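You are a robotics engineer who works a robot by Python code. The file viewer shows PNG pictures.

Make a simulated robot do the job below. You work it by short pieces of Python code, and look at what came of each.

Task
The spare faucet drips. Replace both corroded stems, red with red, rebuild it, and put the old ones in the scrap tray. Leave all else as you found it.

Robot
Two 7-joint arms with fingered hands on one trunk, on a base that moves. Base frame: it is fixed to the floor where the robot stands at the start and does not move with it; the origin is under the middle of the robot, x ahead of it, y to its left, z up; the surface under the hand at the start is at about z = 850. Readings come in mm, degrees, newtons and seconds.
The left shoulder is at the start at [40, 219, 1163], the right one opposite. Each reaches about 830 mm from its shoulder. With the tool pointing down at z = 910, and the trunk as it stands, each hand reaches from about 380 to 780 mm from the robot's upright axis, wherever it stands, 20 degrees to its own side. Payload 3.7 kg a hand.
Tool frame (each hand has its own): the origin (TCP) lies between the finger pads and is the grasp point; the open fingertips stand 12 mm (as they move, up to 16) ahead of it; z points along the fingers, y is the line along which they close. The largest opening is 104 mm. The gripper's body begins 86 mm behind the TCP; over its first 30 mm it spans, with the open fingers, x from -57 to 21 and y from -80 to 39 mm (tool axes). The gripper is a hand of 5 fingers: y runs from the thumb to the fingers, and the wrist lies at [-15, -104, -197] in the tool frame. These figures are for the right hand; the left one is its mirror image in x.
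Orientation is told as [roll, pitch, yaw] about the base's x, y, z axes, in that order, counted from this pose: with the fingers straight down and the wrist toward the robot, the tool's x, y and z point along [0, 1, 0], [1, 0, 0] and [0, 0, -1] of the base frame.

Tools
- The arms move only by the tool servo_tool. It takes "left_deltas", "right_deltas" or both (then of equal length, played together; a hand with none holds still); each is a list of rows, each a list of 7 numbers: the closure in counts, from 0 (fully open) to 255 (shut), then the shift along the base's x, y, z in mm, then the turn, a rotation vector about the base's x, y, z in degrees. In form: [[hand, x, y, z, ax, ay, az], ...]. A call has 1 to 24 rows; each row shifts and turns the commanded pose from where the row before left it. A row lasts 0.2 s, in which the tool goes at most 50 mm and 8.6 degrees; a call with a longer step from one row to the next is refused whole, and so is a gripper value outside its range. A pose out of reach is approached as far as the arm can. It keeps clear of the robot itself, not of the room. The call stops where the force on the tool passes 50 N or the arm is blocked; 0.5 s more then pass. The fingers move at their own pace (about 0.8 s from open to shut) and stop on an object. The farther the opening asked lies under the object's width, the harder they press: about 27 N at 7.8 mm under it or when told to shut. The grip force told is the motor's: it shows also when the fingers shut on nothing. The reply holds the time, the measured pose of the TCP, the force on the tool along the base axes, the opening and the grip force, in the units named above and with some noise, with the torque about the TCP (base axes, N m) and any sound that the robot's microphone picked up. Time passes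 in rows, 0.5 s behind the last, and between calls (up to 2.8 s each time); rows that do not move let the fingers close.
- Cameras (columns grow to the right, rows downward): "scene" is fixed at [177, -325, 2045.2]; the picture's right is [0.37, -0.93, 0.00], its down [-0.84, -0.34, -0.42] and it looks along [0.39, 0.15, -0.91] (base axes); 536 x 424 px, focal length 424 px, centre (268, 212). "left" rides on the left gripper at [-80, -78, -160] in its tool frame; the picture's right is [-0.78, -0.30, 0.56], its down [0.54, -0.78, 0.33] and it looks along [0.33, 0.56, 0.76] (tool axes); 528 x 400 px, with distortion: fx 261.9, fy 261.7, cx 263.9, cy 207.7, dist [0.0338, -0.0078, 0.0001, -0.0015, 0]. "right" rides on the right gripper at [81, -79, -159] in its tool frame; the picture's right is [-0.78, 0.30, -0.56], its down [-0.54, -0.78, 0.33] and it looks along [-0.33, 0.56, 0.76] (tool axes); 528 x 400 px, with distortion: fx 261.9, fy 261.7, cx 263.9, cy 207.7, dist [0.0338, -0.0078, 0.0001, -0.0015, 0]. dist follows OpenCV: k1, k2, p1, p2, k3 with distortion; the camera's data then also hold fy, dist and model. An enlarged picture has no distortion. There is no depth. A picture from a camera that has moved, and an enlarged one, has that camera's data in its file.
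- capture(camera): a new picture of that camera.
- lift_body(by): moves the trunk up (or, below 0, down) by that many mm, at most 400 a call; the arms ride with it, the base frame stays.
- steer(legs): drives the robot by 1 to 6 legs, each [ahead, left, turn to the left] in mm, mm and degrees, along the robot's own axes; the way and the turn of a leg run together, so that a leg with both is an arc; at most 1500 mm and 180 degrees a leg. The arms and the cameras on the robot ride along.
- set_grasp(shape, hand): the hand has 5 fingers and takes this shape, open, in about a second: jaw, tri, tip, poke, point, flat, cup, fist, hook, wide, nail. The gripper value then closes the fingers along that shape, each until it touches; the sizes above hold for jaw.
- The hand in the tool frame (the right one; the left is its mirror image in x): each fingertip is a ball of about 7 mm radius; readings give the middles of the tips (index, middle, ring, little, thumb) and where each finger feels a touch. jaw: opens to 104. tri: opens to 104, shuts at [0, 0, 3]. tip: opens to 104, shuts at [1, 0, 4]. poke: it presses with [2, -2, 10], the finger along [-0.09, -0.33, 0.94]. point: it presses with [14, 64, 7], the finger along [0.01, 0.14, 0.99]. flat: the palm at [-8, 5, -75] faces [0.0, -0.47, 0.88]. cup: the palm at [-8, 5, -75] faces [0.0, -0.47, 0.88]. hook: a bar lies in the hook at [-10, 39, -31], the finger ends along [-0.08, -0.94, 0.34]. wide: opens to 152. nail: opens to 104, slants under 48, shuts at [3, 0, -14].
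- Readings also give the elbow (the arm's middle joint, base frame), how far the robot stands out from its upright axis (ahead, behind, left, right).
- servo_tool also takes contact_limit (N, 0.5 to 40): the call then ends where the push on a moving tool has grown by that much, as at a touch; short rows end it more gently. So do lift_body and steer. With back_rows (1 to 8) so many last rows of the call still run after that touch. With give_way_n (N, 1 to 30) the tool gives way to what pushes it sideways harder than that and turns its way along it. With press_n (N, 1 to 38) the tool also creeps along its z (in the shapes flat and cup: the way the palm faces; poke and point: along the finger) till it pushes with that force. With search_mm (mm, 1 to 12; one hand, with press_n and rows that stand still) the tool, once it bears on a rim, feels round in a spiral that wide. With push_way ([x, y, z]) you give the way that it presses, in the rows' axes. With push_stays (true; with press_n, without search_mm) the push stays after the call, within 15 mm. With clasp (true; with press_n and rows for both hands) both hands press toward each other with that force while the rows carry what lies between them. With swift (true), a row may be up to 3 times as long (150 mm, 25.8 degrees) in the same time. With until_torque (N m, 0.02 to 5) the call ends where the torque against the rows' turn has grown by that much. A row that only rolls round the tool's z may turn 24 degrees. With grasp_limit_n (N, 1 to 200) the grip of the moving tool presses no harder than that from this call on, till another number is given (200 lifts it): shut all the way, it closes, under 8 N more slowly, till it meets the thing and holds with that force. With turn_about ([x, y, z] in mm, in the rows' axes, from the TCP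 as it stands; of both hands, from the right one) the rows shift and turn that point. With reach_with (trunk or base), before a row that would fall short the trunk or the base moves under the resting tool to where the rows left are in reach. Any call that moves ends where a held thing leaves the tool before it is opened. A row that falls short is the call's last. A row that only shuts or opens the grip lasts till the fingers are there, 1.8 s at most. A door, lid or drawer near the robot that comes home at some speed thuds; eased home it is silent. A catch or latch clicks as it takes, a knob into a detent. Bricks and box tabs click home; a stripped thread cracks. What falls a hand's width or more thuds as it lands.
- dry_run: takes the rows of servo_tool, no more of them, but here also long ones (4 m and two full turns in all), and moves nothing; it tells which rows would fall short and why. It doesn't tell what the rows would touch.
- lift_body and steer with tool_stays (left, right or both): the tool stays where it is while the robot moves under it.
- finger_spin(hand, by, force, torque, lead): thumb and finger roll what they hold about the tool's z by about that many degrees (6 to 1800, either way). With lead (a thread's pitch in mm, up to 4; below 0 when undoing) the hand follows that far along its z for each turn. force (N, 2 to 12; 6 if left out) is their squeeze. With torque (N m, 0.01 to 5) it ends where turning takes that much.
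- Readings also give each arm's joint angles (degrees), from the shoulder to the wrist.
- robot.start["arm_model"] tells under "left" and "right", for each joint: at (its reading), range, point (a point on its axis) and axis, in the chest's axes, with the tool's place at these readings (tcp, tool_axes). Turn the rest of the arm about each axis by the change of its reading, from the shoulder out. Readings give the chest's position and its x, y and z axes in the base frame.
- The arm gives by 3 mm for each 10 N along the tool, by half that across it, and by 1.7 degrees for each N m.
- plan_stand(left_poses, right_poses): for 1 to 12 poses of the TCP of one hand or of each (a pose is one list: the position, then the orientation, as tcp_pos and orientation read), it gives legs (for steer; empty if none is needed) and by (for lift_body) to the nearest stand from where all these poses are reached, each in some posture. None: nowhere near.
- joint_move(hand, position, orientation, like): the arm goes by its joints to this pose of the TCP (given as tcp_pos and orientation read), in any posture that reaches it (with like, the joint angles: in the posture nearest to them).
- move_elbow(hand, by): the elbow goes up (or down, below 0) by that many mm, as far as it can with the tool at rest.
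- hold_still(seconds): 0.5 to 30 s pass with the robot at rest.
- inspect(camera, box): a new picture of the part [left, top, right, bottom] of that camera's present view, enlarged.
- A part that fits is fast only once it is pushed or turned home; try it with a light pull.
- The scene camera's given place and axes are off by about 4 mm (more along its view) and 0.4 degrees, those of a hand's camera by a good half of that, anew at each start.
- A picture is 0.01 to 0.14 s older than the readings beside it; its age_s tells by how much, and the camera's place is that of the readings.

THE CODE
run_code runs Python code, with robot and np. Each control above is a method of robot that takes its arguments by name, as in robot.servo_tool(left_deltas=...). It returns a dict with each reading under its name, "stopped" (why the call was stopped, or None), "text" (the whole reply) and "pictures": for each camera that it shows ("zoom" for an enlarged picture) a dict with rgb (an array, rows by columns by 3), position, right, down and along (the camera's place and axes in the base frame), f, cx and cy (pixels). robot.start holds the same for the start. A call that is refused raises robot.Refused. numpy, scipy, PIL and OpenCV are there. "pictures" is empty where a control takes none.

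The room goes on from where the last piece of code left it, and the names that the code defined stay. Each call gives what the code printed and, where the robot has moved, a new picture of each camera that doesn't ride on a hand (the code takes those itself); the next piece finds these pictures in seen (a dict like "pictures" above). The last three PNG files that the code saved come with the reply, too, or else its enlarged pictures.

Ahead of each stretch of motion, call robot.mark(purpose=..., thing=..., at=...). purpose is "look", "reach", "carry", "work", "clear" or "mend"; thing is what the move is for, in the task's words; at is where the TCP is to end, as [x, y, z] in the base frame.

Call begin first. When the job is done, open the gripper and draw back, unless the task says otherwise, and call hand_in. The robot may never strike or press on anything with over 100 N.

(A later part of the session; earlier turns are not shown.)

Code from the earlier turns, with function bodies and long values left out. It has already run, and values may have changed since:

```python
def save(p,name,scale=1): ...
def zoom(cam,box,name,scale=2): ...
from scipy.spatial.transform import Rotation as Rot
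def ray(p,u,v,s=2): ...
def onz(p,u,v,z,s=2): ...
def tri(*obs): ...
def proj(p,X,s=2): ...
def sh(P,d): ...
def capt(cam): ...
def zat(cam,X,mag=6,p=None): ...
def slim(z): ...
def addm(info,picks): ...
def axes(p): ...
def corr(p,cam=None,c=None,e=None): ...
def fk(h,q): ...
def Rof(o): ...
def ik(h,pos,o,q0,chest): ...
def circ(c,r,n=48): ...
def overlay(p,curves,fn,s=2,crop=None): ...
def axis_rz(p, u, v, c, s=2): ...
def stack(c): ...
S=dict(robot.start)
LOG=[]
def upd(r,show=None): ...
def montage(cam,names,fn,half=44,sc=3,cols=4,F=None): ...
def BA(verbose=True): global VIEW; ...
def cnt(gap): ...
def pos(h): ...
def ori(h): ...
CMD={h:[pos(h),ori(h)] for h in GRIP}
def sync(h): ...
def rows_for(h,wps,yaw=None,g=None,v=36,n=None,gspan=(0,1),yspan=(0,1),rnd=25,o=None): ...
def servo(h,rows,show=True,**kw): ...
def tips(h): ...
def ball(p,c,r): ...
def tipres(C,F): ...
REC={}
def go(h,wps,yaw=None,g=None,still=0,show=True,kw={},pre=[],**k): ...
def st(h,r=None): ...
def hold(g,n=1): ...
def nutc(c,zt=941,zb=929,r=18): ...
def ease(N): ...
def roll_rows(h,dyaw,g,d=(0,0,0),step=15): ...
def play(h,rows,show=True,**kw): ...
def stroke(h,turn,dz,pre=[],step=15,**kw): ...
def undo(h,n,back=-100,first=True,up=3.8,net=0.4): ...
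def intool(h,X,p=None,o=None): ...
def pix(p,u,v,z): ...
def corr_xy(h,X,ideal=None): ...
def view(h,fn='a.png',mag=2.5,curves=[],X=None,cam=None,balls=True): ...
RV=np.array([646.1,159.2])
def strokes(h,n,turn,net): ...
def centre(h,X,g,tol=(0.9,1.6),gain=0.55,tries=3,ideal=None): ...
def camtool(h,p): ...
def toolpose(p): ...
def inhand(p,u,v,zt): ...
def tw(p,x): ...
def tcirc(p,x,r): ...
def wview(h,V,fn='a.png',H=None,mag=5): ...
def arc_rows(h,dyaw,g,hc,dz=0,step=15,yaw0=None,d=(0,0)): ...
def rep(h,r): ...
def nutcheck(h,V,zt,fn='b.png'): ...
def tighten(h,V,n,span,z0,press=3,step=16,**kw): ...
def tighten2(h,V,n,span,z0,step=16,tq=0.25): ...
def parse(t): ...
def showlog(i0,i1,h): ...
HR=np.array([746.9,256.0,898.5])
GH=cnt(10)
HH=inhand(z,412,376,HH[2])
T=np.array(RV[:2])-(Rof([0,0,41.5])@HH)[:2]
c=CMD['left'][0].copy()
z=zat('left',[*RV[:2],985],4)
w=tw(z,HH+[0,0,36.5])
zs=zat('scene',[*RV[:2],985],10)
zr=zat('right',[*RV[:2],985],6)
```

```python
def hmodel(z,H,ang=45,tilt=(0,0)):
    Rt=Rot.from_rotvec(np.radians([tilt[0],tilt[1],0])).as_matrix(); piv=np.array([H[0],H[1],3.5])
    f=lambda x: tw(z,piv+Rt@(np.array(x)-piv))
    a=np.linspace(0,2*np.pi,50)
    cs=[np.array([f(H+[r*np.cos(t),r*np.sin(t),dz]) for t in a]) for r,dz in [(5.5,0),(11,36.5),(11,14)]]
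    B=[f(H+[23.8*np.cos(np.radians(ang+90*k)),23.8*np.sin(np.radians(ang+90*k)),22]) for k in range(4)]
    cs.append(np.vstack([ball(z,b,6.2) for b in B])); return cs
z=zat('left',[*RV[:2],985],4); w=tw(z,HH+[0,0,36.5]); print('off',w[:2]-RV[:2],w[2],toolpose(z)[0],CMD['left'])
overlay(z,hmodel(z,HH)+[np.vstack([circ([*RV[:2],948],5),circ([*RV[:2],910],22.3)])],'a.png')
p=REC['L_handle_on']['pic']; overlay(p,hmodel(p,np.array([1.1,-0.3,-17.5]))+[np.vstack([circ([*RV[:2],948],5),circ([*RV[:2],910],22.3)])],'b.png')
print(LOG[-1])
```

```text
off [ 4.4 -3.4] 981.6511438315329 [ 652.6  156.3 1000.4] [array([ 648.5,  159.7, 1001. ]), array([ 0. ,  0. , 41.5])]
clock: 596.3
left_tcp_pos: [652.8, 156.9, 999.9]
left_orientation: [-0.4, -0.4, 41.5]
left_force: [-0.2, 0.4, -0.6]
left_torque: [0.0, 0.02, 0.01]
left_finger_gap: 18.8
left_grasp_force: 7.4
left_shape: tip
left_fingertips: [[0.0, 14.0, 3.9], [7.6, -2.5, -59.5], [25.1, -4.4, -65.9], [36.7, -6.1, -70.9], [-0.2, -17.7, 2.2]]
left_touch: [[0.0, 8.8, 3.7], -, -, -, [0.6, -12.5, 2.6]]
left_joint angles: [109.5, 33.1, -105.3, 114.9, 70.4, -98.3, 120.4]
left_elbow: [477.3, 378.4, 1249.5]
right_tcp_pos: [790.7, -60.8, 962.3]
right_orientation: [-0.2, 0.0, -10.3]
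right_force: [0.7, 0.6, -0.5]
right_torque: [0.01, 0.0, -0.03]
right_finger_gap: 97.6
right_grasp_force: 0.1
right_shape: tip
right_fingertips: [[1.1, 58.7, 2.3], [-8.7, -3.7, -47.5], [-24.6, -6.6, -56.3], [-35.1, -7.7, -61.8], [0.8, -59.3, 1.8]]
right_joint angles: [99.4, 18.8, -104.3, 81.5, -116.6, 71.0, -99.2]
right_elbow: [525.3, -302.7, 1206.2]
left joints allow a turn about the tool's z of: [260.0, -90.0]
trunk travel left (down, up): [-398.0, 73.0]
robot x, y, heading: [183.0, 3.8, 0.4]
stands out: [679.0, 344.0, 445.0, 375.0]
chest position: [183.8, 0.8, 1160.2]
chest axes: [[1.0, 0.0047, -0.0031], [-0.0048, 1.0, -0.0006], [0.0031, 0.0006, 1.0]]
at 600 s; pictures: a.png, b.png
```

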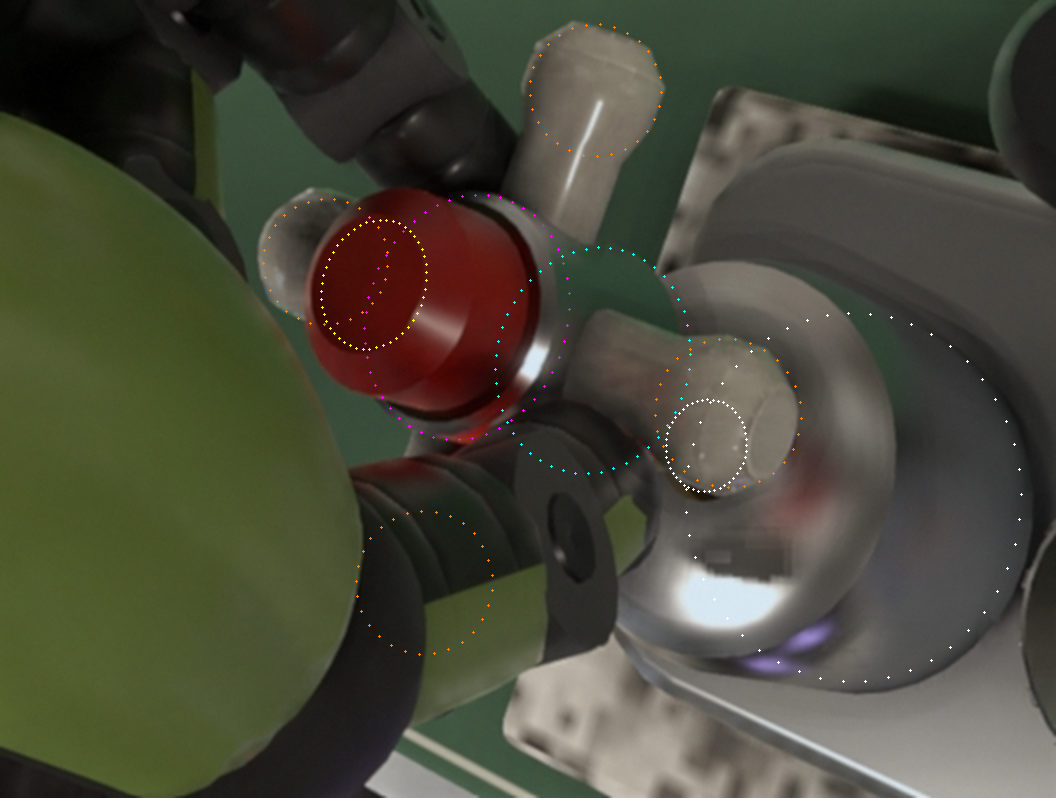

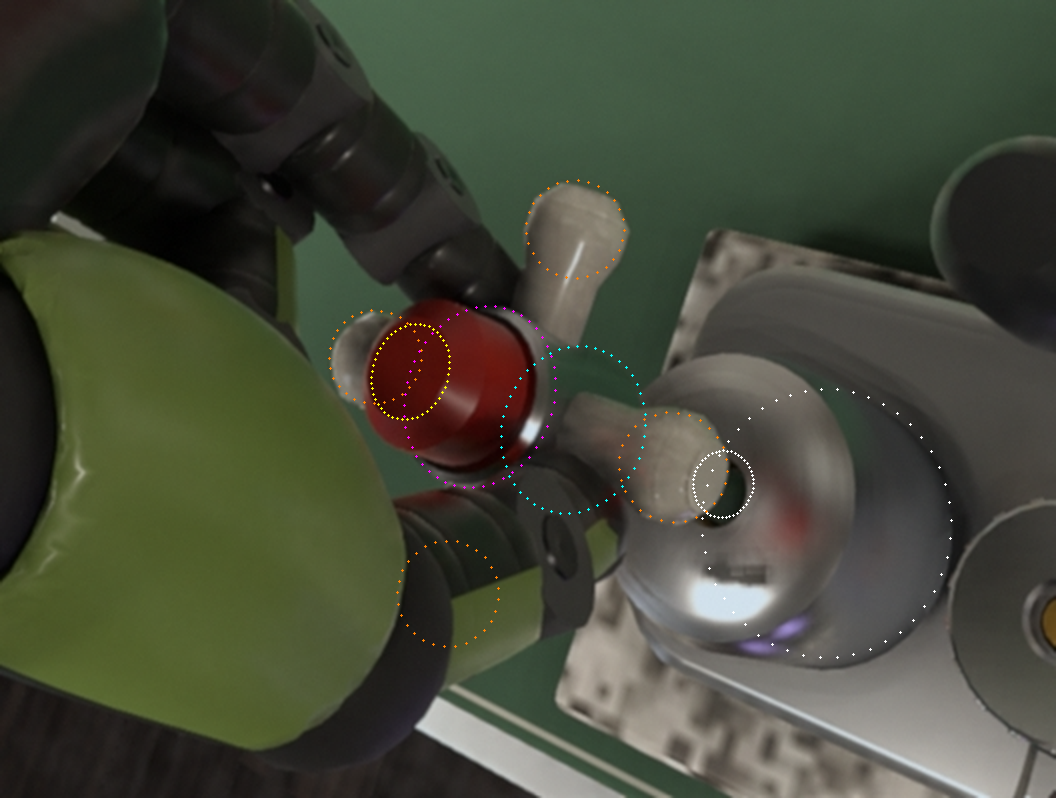

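```python
RVc=np.array(RV[:2])+[-0.8,-0.1]
r=play('left',[[GH,-2.2,1.3,-0.5,0,0,0],[GH,-2.1,1.3,-0.5,0,0,0]],show=True,contact_limit=3)
z=zat('left',[*RV[:2],985],4); w=tw(z,HH+[0,0,36.5]); print('off',w[:2]-RVc,w[2],toolpose(z)[0],CMD['left'])
overlay(z,hmodel(z,HH)+[np.vstack([circ([*RVc,948],5),circ([*RVc,910],22.3)])],'a.png')
```

```text
left t 602.5 pos [648.2, 161.8, 1000.7] ori [-0.5, -0.4, 41.5] F [0.9, -0.4, -0.3]  T [-0.01, 0.01, -0.06] gap 18.6 grip 6.9
   | left_touch: [[0.5, 9.5, 4.4], -, -, -, [0.2, -14.0, 2.4]]
off [-0.4  1.7] 981.947035169814 [ 647.1  161.2 1000.7] [array([ 644.2,  162.3, 1000. ]), array([ 0. ,  0. , 41.5])]
at 603 s; pictures: scene, a.png
```

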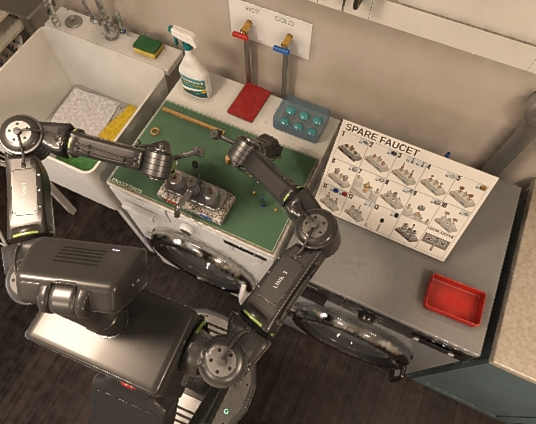

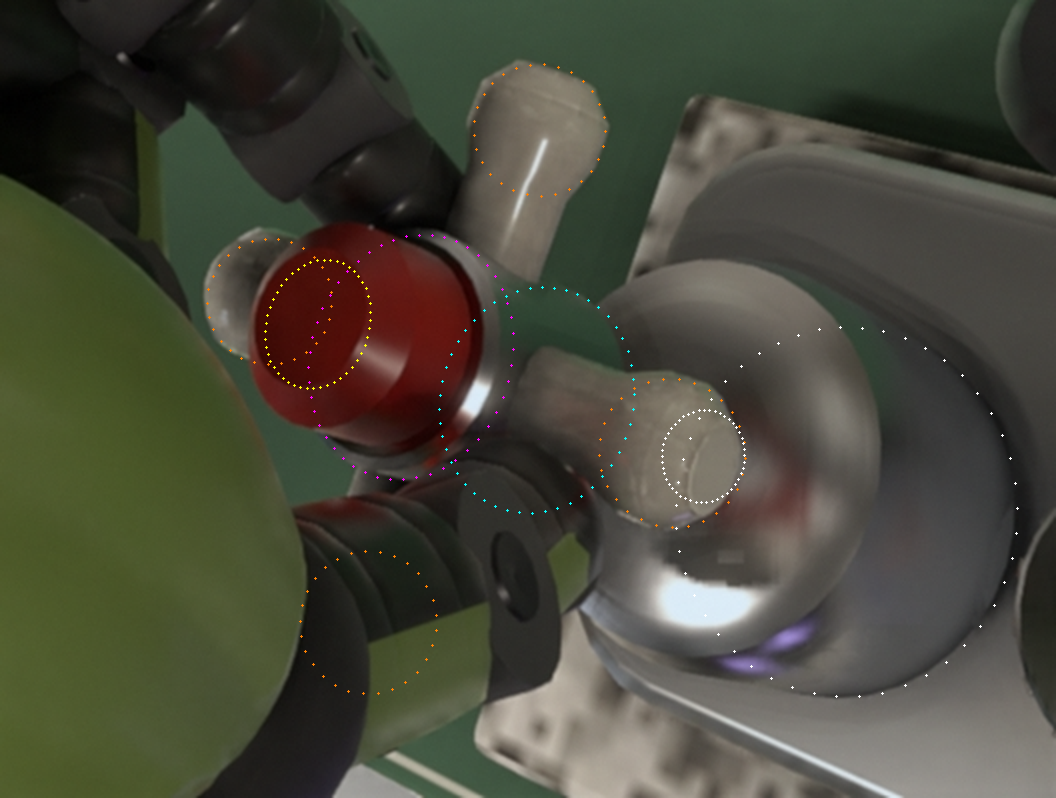

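```python
c=CMD['left'][0].copy()
r=play('left',[[GH,0.3,-0.6,-1.5,0,0,0]]+[[GH,0,0,-3,0,0,0]]*8,contact_limit=2.5)
z=zat('left',[*RV[:2],975],4); w=tw(z,HH+[0,0,36.5]); print('off',w[:2]-RVc,w[2],toolpose(z)[0],CMD['left'])
overlay(z,hmodel(z,HH)+[np.vstack([circ([*RVc,948],5),circ([*RVc,910],22.3)])],'a.png')
```

```text
left t 606.0 pos [646.4, 160.6, 994.7] ori [-0.3, -0.3, 41.4] F [-0.1, -0.4, 0.5]  T [0.01, 0.03, 0.01] gap 18.6 grip 9.5
   | left_touch: [[0.4, 10.2, 4.3], -, -, -, [-0.2, -11.8, 2.0]]
   | stopped in row 4 (left hand): the force on the tool changed by as much as was asked; the commanded pose now lies on the row's line, as far along as the tool got
STOP stopped in row 4 (left hand): the force on the tool changed by as much as was asked; the commanded pose now lies on the row's line, as far along as the tool got
off [-1.8  1.3] 976.7050156663016 [645.6 160.9 995.4] [array([646.4, 160.6, 994.7]), array([-0.3, -0.3, 41.4])]
at 606 s; pictures: scene, a.png
```

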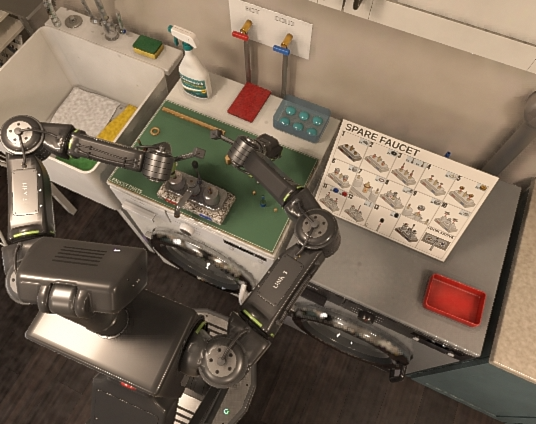

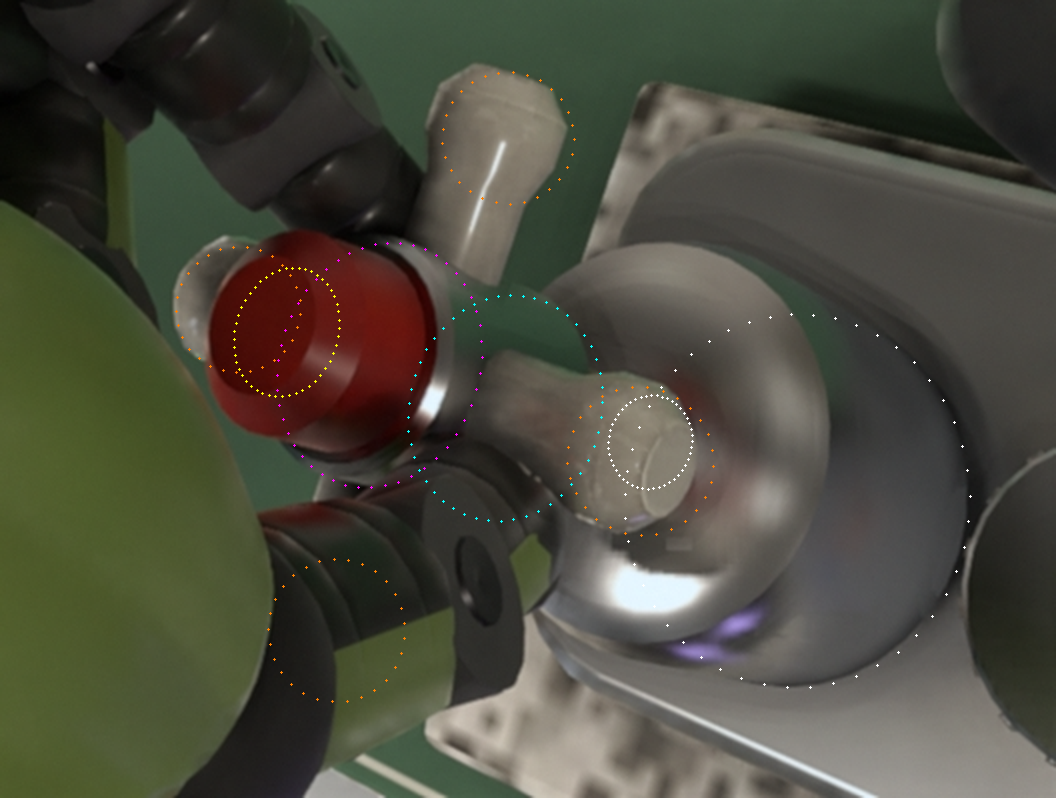

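```python
CMD['left'][1]=np.array([0,0,41.5])
r=play('left',[[GH,0.9,-0.8,0,0,0,0]],show=True,contact_limit=3)
z=zat('left',[*RV[:2],975],4); w=tw(z,HH+[0,0,36.5]); print('off',w[:2]-RVc,w[2],toolpose(z)[0],CMD['left'])
overlay(z,hmodel(z,HH)+[np.vstack([circ([*RVc,948],5),circ([*RVc,910],22.3)])],'a.png')
```

```text
left t 608.6 pos [646.5, 160.1, 993.5] ori [-0.3, -0.3, 41.4] F [0.1, 0.6, 1.1]  T [-0.01, -0.02, 0.01] gap 18.5 grip 7.0
   | left_touch: [[0.6, 9.6, 3.8], -, -, -, [-0.3, -13.0, 3.2]]
off [-1.3  0.6] 976.5607300463611 [646.1 160.1 995.3] [array([647.3, 159.8, 994.7]), array([ 0. ,  0. , 41.5])]
at 609 s; pictures: scene, a.png
```

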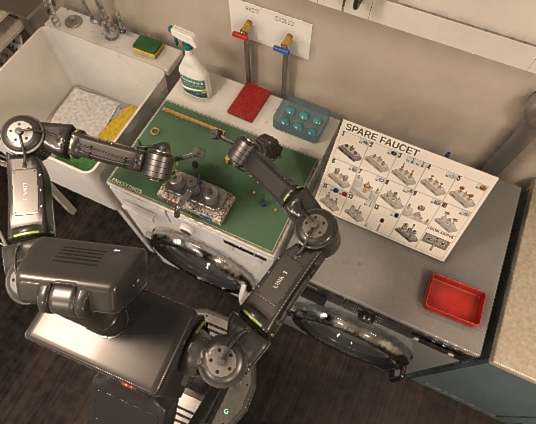

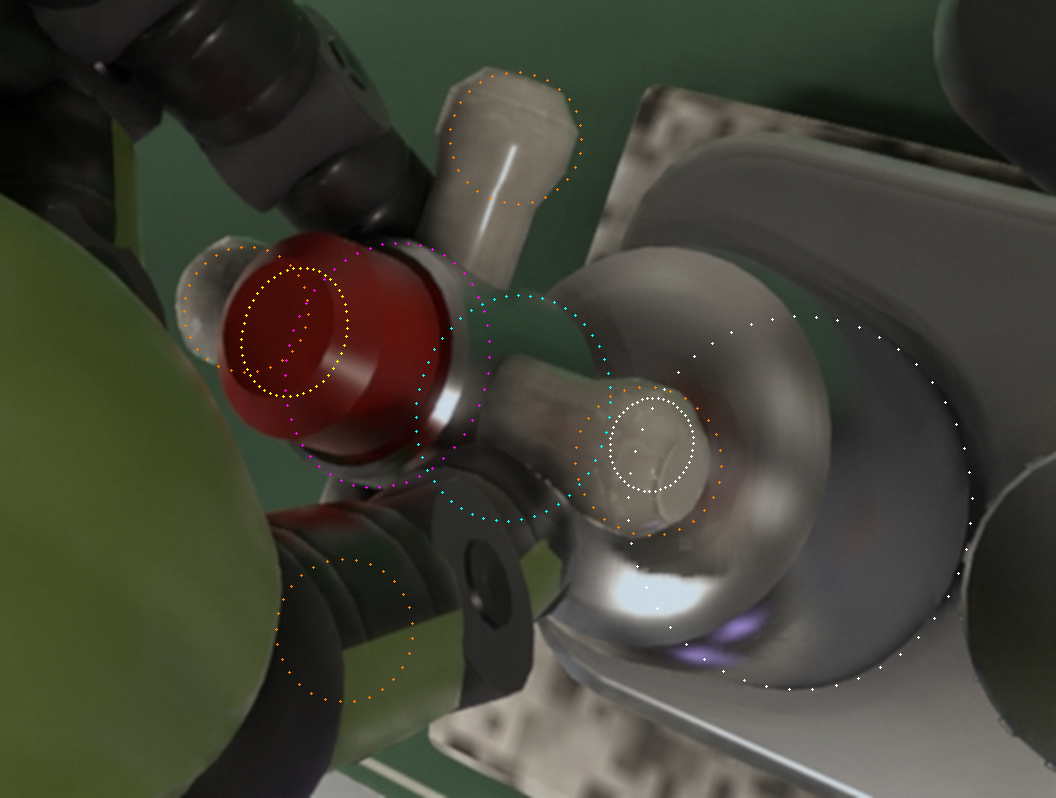

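```python
r=play('left',[[GH,1.0,-0.7,0,0,0,0]]+[[GH,0,0,-2.5,0,0,0]]*8,contact_limit=4)
z=zat('left',[*RV[:2],970],4); w=tw(z,HH+[0,0,36.5]); print('off',w[:2]-RVc,w[2],toolpose(z)[0],CMD['left'])
overlay(z,hmodel(z,HH)+[np.vstack([circ([*RVc,948],5),circ([*RVc,910],22.3)])],'a.png')
```

```text
left t 613.0 pos [648.0, 159.7, 978.0] ori [-0.4, -0.4, 41.4] F [0.8, -1.3, 2.3]  T [-0.01, -0.01, 0.01] gap 18.3 grip 11.1
   | left_touch: [[-0.3, 10.2, 4.4], -, -, -, [0.0, -11.4, 2.2]]
off [ 0.3 -0.3] 958.2950593680166 [647.7 159.3 977. ] [array([648.3, 159.1, 974.7]), array([ 0. ,  0. , 41.5])]
at 613 s; pictures: scene, a.png
```

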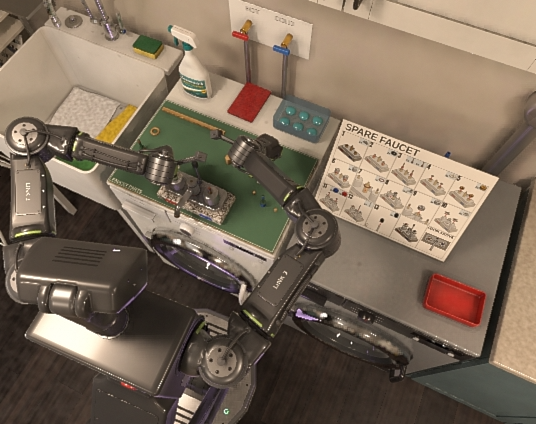

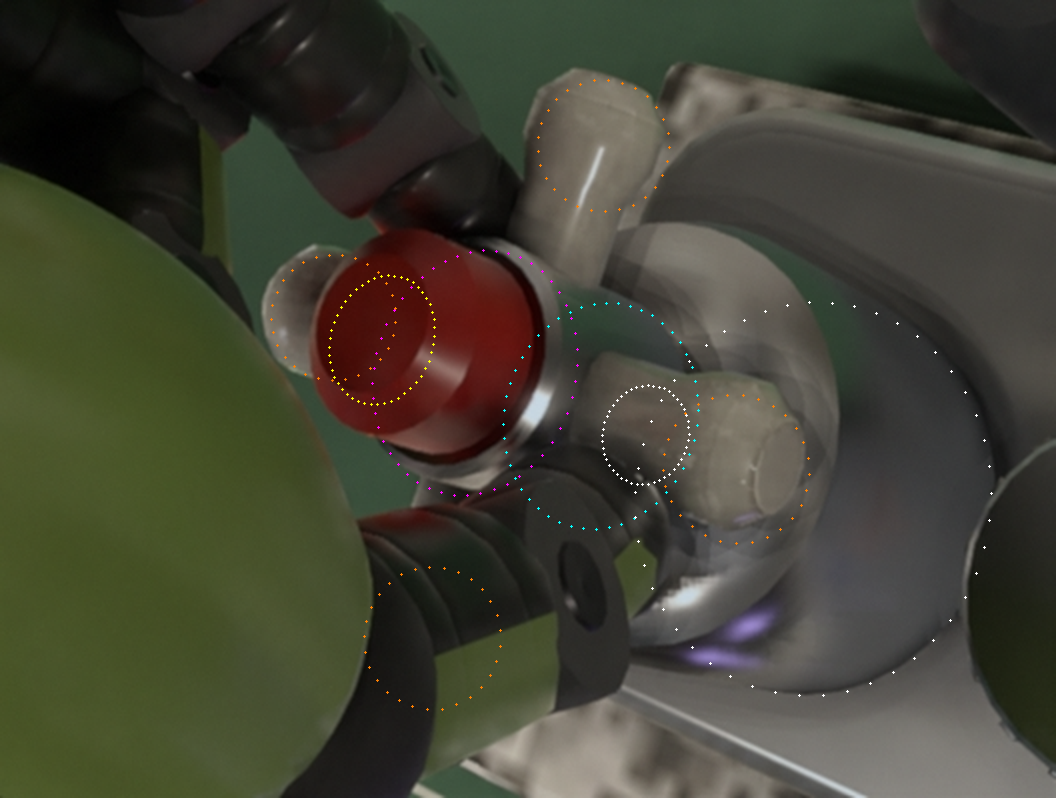

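```python
robot.mark(purpose='work',thing='red handle',at=[648,159.7,976])
GH2=cnt(6)
r=play('left',hold(GH2,7),press_n=14,grasp_limit_n=22)
CMD['left'][0][2]=pos('left')[2]
z=zat('left',[*RV[:2],970],4); print(toolpose(z)[0],CMD['left'],S['left_fingertips'])
overlay(z,hmodel(z,HH)+[np.vstack([circ([*RVc,948],5),circ([*RVc,910],22.3),circ([*RVc,995.8],5.5)])],'a.png')
```

```text
left t 615.3 pos [648.4, 159.7, 976.4] ori [-0.7, -0.7, 41.6] F [-0.1, -0.3, 13.4] ('mean', [-1.97, 0.04, 13.31]) T [-0.03, -0.02, 0.06] gap 16.6 grip 21.9
   | left_touch: [[-2.2, 10.2, 4.6], -, -, -, [0.0, -12.6, 1.5]]
[646.6 160.5 974.5] [array([648.3, 159.1, 976.4]), array([ 0. ,  0. , 41.5])] [[-1.6, 12.8, 4.1], [7.6, -2.5, -59.5], [25.1, -4.4, -65.9], [36.7, -6.1, -70.9], [-0.3, -15.7, 2.3]]
at 615 s; pictures: scene, a.png
```

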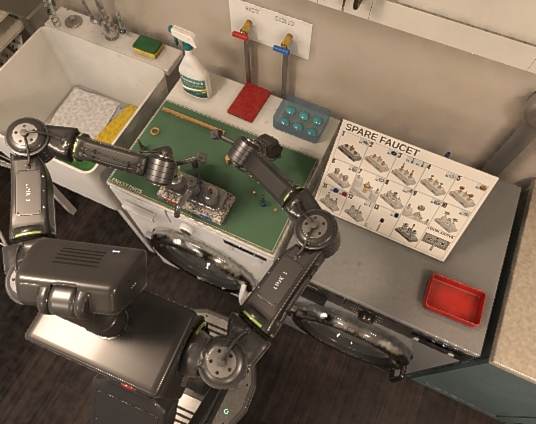

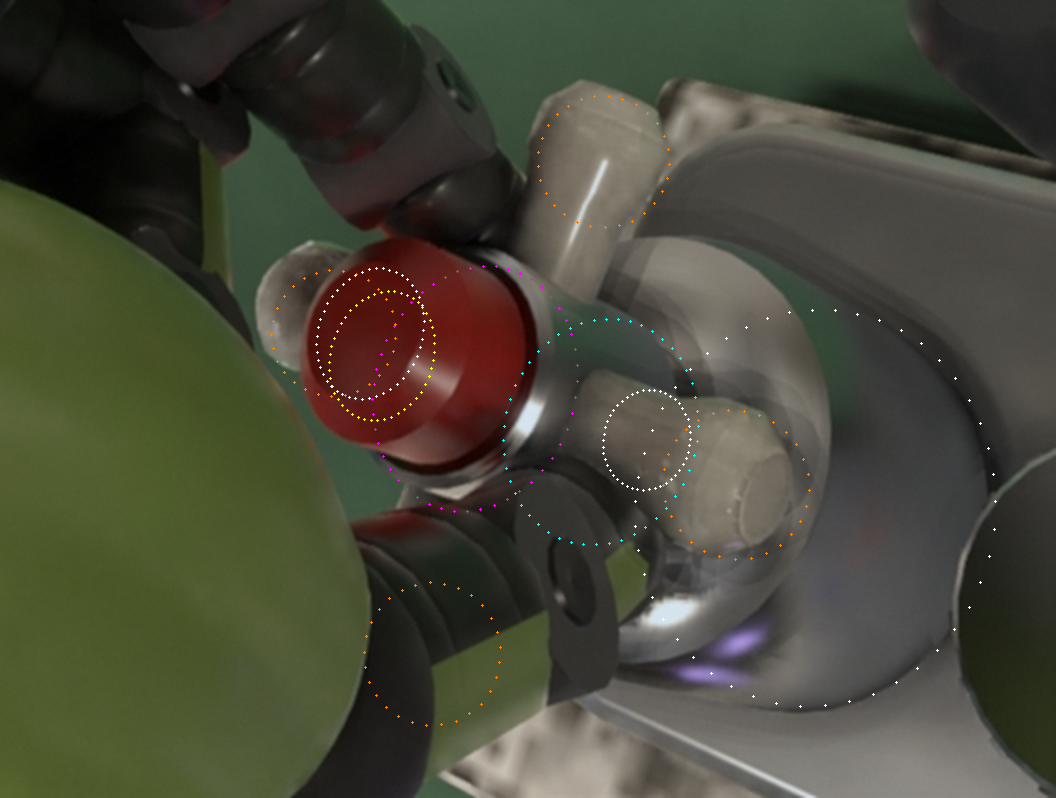

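```python
def pulltest(h,g,first=3.0,step=0.8,nmax=8,fmax=-2.5):
    z0=None
    r=play(h,[[g,0,0,first,0,0,0]]+hold(g,2),show=False)
    for i in range(nmax):
        f=r.get(h+'_mean force',S[h+'_force']); print(i,'z',pos(h)[2],'F',f,S[h+'_force'],S[h+'_grasp_force'],[l for l in r['text'].split('\n') if not l.startswith(('clock','left','right','trunk','robot x','stands','chest'))])
        if f[2]<fmax: break
        if f[2]<0.5 and z0 is None: z0=pos(h)[2]
        if z0 is not None and pos(h)[2]-z0>2.0: break
        s=step if f[2]<2 else min(3,f[2]*0.3)
        r=play(h,[[g,0,0,float(s),0,0,0]]+hold(g,2),show=False)
    return r
r=pulltest('left',GH2)
z=zat('left',[*RV[:2],970],4); print(toolpose(z)[0],CMD['left'],S['left_fingertips'])
overlay(z,[np.vstack([circ([*RVc,910],22.3),circ([*RVc,995.8],5.5)])],'a.png')
```

```text
0 z 976.6 F [1.14, -0.95, 7.42] [1.4, -0.4, 7.3] 22.0 []
1 z 975.2 F [0.07, -0.08, 3.39] [0.5, -0.7, 4.2] 22.1 []
2 z 975.3 F [1.15, 0.29, 3.06] [0.6, 0.0, 2.7] 22.0 []
3 z 975.7 F [2.2, -0.53, 1.09] [1.2, 0.4, 0.8] 10.2 []
4 z 977.2 F [2.59, -1.29, -1.29] [3.3, -1.3, -1.1] 22.1 []
5 z 977.5 F [2.14, -1.76, -1.29] [1.5, -1.2, -0.9] 22.2 []
6 z 979.3 F [2.15, -2.09, -1.14] [1.4, -2.2, -2.1] 22.6 []
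[647.3 159.  977.9] [array([648.3, 159.1, 986. ]), array([ 0. ,  0. , 41.5])] [[-1.1, 13.6, 3.5], [7.6, -2.5, -59.5], [25.1, -4.4, -65.9], [36.7, -6.1, -70.9], [-1.8, -15.9, 1.8]]
at 623 s; pictures: scene, a.png
```

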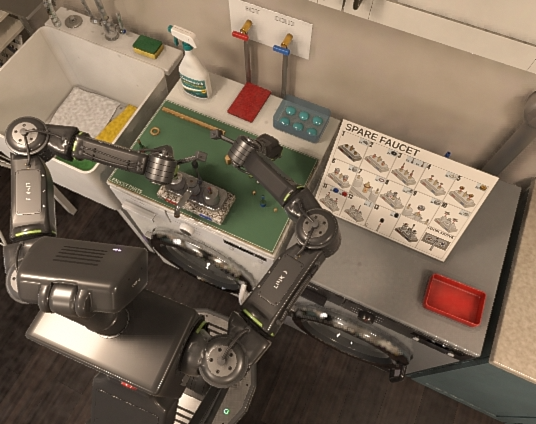

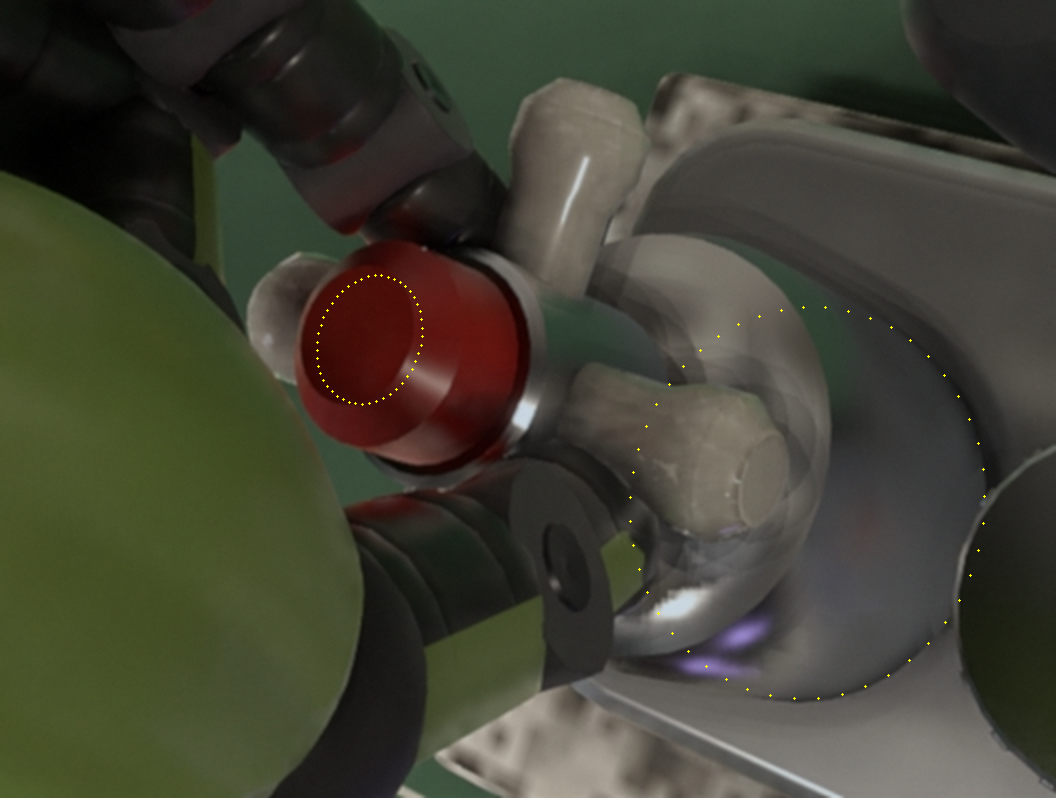

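```python
p=robot.inspect(camera='scene',box=[310,115,500,265])['pictures']['zoom']; save(p,'a.png',2.4)
p=robot.inspect(camera='scene',box=[312,178,392,241])['pictures']['zoom']; save(p,'b.png',2)
p=robot.inspect(camera='scene',box=[375,195,460,262])['pictures']['zoom']; save(p,'c.png',2)
```

```text
at 627 s; pictures: a.png, b.png, c.png
```

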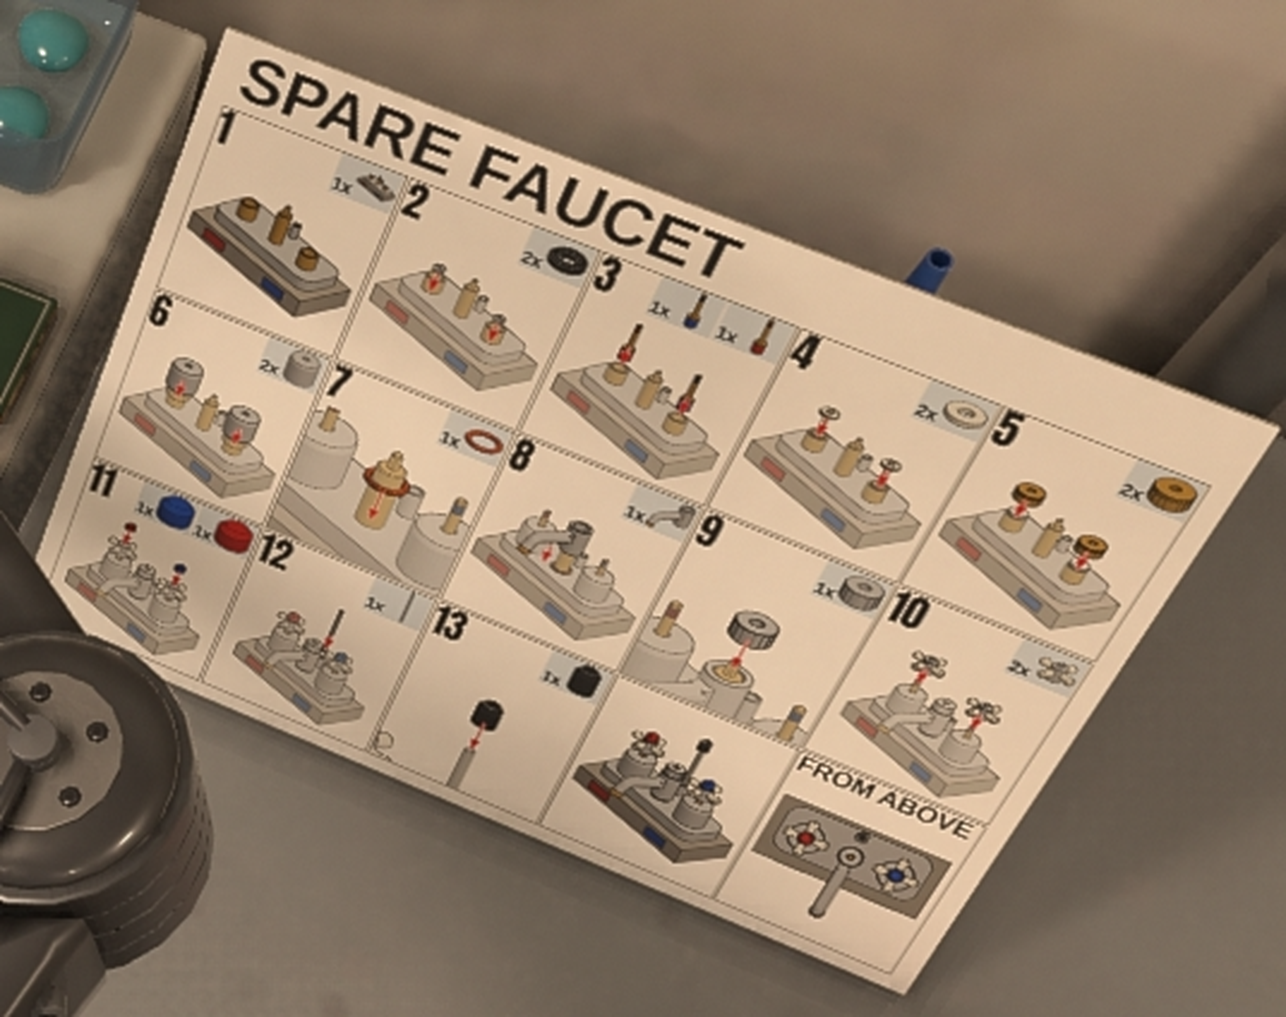

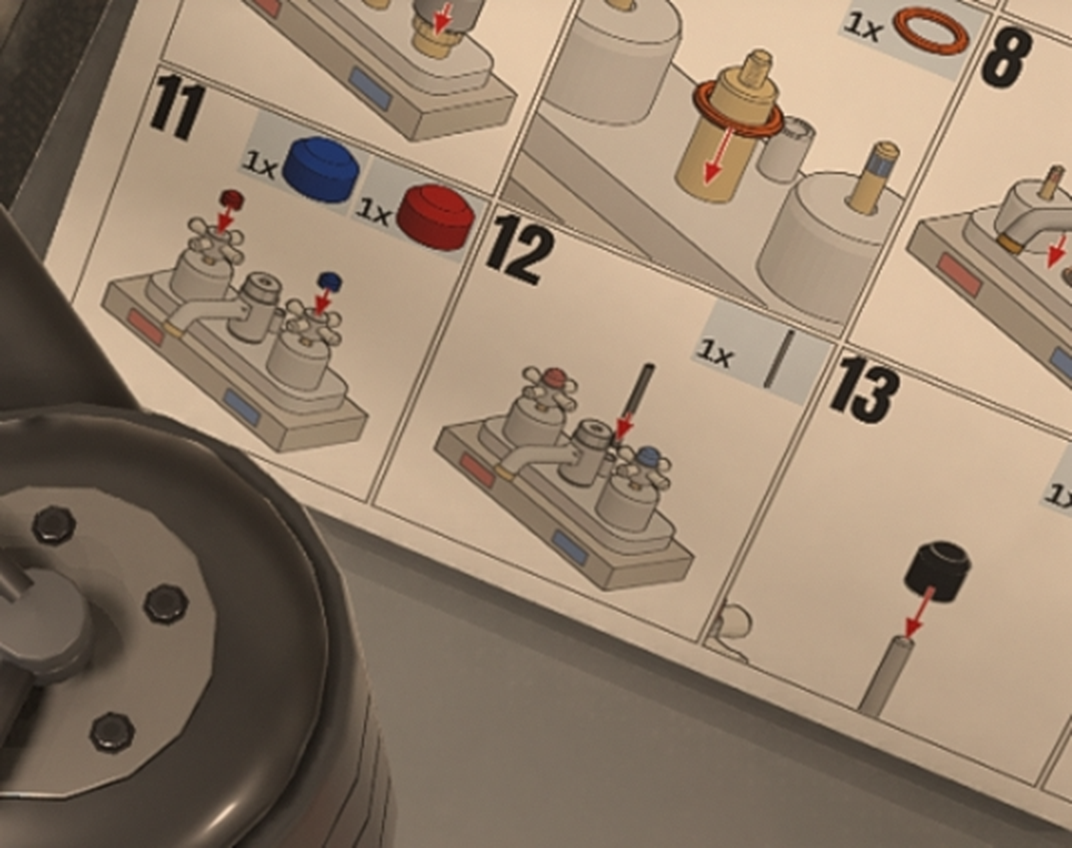

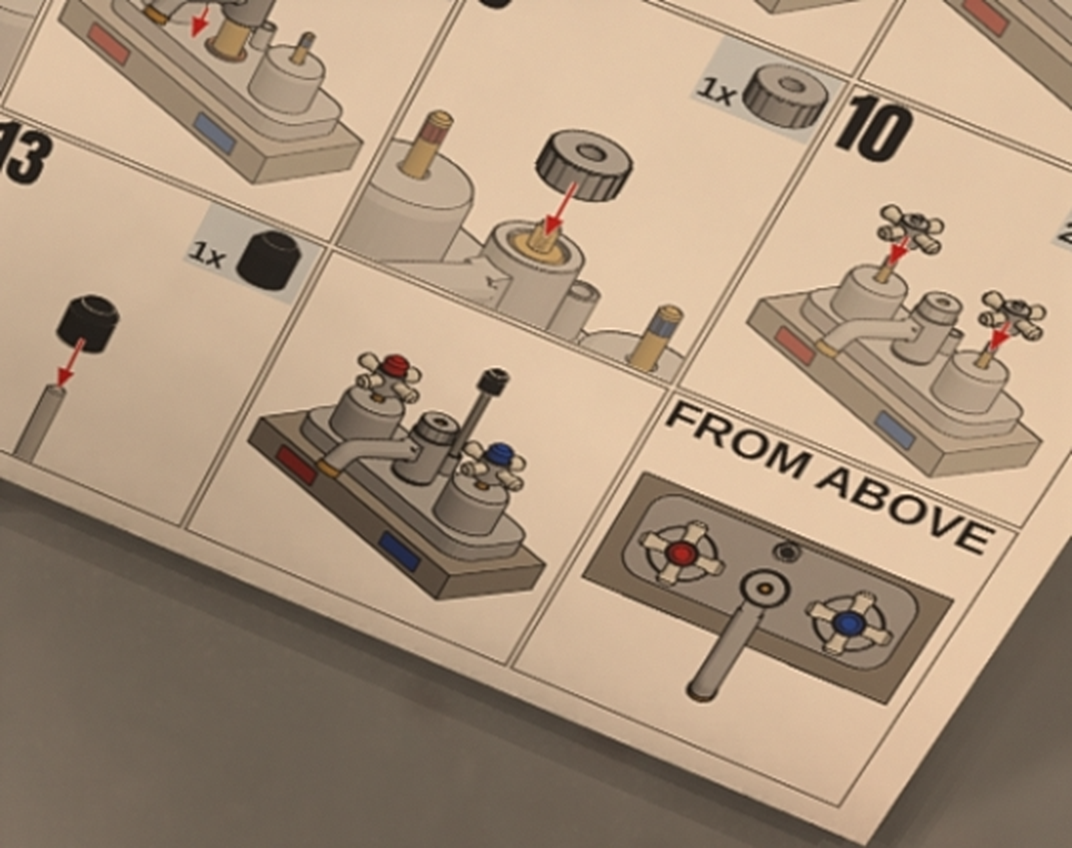

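```python
BOX=[190,130,330,236]
def fixz(h,box): 
    z=robot.inspect(camera=h,box=box)['pictures']['zoom']; z['cam']=h; return z
z0=fixz('left',BOX); print(toolpose(z0)[0])
r=play('left',[[GH2,0,0,1.0,0,0,0]]*3+hold(GH2,3),contact_limit=3)
z1=fixz('left',BOX); print(toolpose(z1)[0])
overlay(z0,[np.vstack([circ([*RVc,910],22.3),circ([*RVc,995.8],5.5)])],'a.png')
overlay(z1,[np.vstack([circ([*RVc,910],22.3),circ([*RVc,995.8],5.5)])],'b.png')
```

```text
[647.3 158.7 977.9]
left t 630.2 pos [647.5, 159.0, 980.2] ori [-0.4, -0.4, 41.3] F [2.2, -4.0, -2.5] ('mean', [3.17, -3.63, -2.54]) T [0.02, -0.01, -0.01] gap 14.9 grip 22.1
   | left_touch: [[-0.4, 10.6, 4.1], -, -, -, [0.9, -12.0, 1.8]]
[647.2 158.3 980.3]
at 630 s; pictures: scene, a.png, b.png
```

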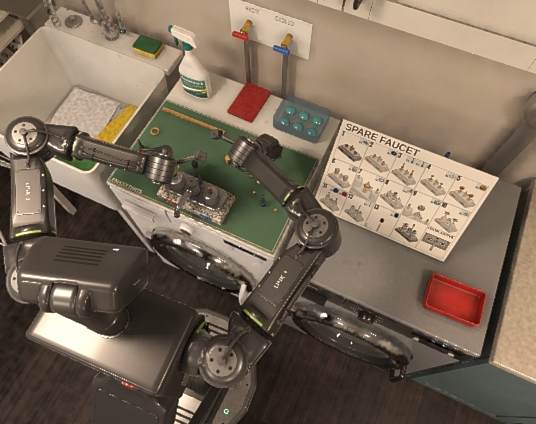

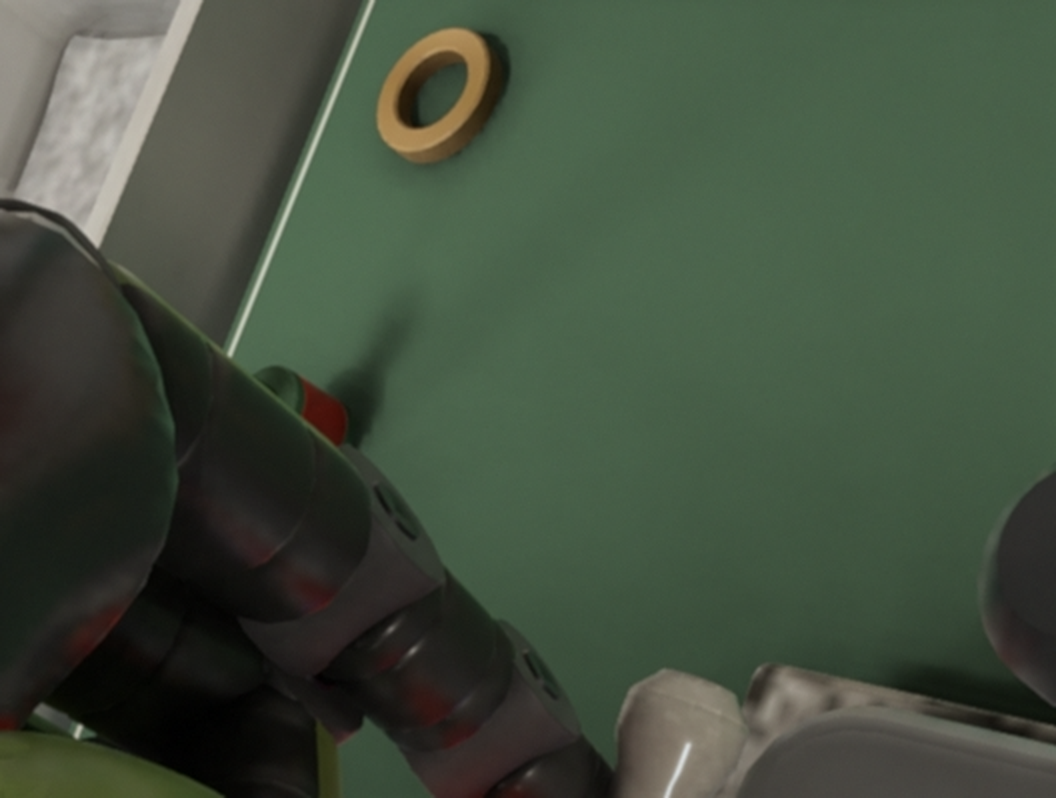

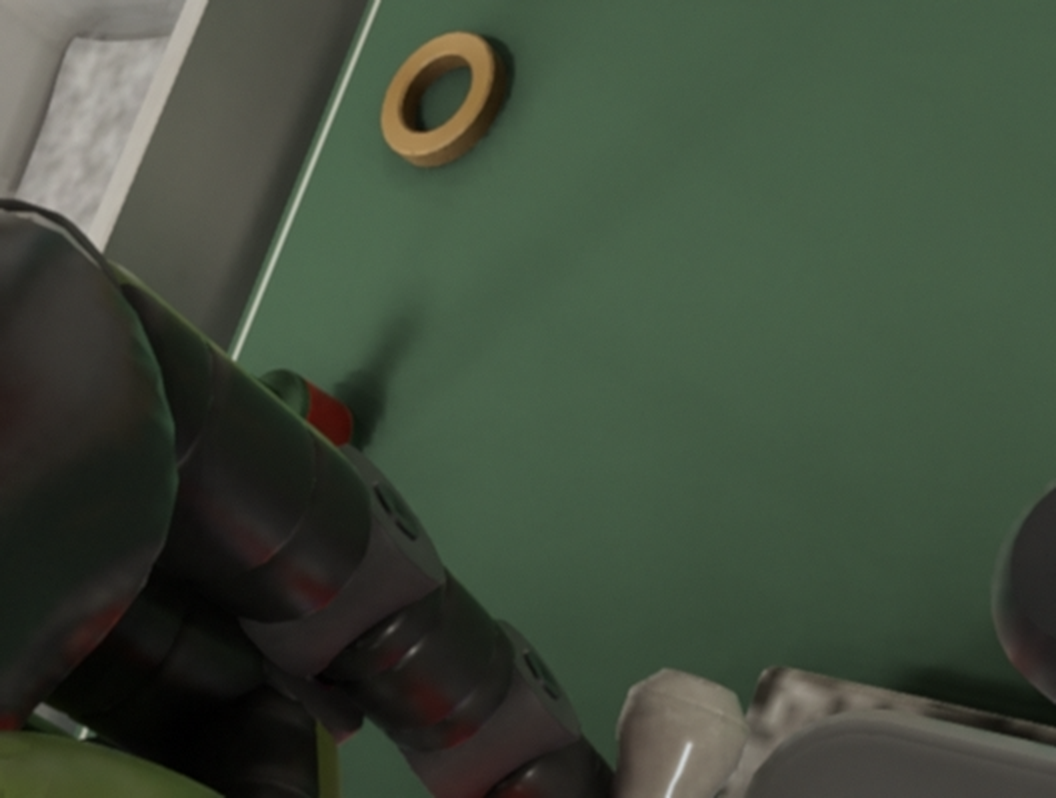

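```python
for i in [6,7,8,9,80,81]:
    h='left' if i<50 else 'right'
    print(i,[l for l in LOG[i].split('\n') if l.startswith(h) and 'joint' not in l and 'elbow' not in l or not l.startswith(('left','right','trunk','robot x','stands','chest'))])
print([ (i,[l for l in t.split('\n') if 'sound' in l.lower() or 'click' in l.lower() or 'heard' in l.lower()]) for i,t in enumerate(LOG) if any(k in t.lower() for k in ['sound','click','heard'])])
z=zat('left',[*RV[:2],970],4); print(toolpose(z)[0],CMD['left'])
overlay(z,[np.vstack([circ([*RVc,910],22.3),circ([*RVc,995.8],5.5)])],'a.png')
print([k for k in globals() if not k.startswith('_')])
```

```text
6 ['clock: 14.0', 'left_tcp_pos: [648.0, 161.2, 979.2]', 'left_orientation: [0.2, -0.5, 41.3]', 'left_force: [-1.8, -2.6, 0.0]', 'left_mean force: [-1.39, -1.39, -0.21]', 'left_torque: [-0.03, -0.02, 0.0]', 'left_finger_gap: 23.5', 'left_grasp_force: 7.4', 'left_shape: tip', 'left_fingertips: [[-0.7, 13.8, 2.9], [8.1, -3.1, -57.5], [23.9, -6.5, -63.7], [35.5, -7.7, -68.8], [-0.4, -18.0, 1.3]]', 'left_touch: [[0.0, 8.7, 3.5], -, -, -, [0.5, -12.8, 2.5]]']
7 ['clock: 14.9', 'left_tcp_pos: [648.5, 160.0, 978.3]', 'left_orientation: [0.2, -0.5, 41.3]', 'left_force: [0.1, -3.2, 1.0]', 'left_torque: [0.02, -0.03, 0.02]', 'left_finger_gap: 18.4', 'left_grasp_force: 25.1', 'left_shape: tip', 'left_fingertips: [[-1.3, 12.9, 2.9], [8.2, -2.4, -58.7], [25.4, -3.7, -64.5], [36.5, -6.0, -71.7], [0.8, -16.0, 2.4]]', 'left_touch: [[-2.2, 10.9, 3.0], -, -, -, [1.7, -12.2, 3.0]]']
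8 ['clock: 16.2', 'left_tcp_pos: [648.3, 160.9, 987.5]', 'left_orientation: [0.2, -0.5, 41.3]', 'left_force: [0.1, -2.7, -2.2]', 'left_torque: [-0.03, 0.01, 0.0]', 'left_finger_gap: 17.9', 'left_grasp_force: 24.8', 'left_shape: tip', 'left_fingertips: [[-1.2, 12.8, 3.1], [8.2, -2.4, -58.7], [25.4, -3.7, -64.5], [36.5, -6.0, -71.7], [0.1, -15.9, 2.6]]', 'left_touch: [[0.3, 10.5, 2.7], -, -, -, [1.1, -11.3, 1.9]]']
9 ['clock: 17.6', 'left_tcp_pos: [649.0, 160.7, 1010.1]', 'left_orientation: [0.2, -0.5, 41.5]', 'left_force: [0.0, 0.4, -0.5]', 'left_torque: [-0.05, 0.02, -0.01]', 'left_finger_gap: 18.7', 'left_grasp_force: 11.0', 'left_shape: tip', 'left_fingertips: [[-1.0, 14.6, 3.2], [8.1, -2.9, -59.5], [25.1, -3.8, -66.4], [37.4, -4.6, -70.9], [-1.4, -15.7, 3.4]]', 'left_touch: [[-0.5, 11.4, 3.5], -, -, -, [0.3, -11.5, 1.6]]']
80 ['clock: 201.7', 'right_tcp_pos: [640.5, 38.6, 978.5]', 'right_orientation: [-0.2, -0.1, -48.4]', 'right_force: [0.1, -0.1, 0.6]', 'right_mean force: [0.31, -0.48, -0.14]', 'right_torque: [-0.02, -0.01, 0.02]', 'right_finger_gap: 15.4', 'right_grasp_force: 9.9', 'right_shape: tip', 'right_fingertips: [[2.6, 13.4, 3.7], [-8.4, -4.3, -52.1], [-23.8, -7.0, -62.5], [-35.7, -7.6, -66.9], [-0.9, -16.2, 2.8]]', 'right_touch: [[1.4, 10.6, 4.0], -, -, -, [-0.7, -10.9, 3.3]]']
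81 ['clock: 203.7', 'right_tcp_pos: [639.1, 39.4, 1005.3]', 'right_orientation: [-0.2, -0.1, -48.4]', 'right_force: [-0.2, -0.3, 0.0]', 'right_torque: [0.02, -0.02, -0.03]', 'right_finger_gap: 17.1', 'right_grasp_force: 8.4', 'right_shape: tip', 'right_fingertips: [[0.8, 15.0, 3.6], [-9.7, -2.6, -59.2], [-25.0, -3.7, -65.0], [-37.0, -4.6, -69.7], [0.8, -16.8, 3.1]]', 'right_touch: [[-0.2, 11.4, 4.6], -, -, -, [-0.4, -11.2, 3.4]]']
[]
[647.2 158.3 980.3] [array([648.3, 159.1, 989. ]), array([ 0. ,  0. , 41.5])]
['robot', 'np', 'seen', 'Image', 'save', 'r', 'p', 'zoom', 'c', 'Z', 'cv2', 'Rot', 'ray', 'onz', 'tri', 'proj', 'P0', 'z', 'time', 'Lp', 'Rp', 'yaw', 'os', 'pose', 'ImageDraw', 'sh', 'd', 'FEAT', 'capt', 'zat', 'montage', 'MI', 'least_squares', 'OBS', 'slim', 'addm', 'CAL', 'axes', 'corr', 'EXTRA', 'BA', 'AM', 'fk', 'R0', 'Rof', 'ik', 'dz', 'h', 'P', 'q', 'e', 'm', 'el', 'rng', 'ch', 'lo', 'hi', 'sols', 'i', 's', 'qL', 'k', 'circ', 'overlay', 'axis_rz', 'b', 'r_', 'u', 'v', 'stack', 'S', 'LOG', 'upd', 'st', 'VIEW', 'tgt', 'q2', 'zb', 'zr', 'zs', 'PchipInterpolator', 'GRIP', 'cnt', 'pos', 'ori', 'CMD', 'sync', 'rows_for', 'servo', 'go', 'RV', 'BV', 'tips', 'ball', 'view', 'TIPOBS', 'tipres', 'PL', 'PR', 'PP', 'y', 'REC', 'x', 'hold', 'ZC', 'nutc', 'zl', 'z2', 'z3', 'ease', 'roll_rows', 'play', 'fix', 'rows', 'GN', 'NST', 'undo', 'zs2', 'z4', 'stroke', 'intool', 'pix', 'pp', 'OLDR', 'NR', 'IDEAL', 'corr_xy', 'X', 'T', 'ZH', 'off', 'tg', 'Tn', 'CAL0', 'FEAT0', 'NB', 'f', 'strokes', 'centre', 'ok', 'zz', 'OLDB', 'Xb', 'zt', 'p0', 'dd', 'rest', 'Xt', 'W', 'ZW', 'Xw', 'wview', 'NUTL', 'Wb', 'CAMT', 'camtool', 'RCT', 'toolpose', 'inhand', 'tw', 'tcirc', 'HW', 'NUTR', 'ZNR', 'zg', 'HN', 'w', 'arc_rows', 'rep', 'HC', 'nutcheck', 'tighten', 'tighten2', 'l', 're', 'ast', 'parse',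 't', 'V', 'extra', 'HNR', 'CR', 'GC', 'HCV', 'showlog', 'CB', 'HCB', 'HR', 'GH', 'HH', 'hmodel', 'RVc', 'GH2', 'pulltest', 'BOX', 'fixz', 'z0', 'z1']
at 632 s; pictures: a.png
```

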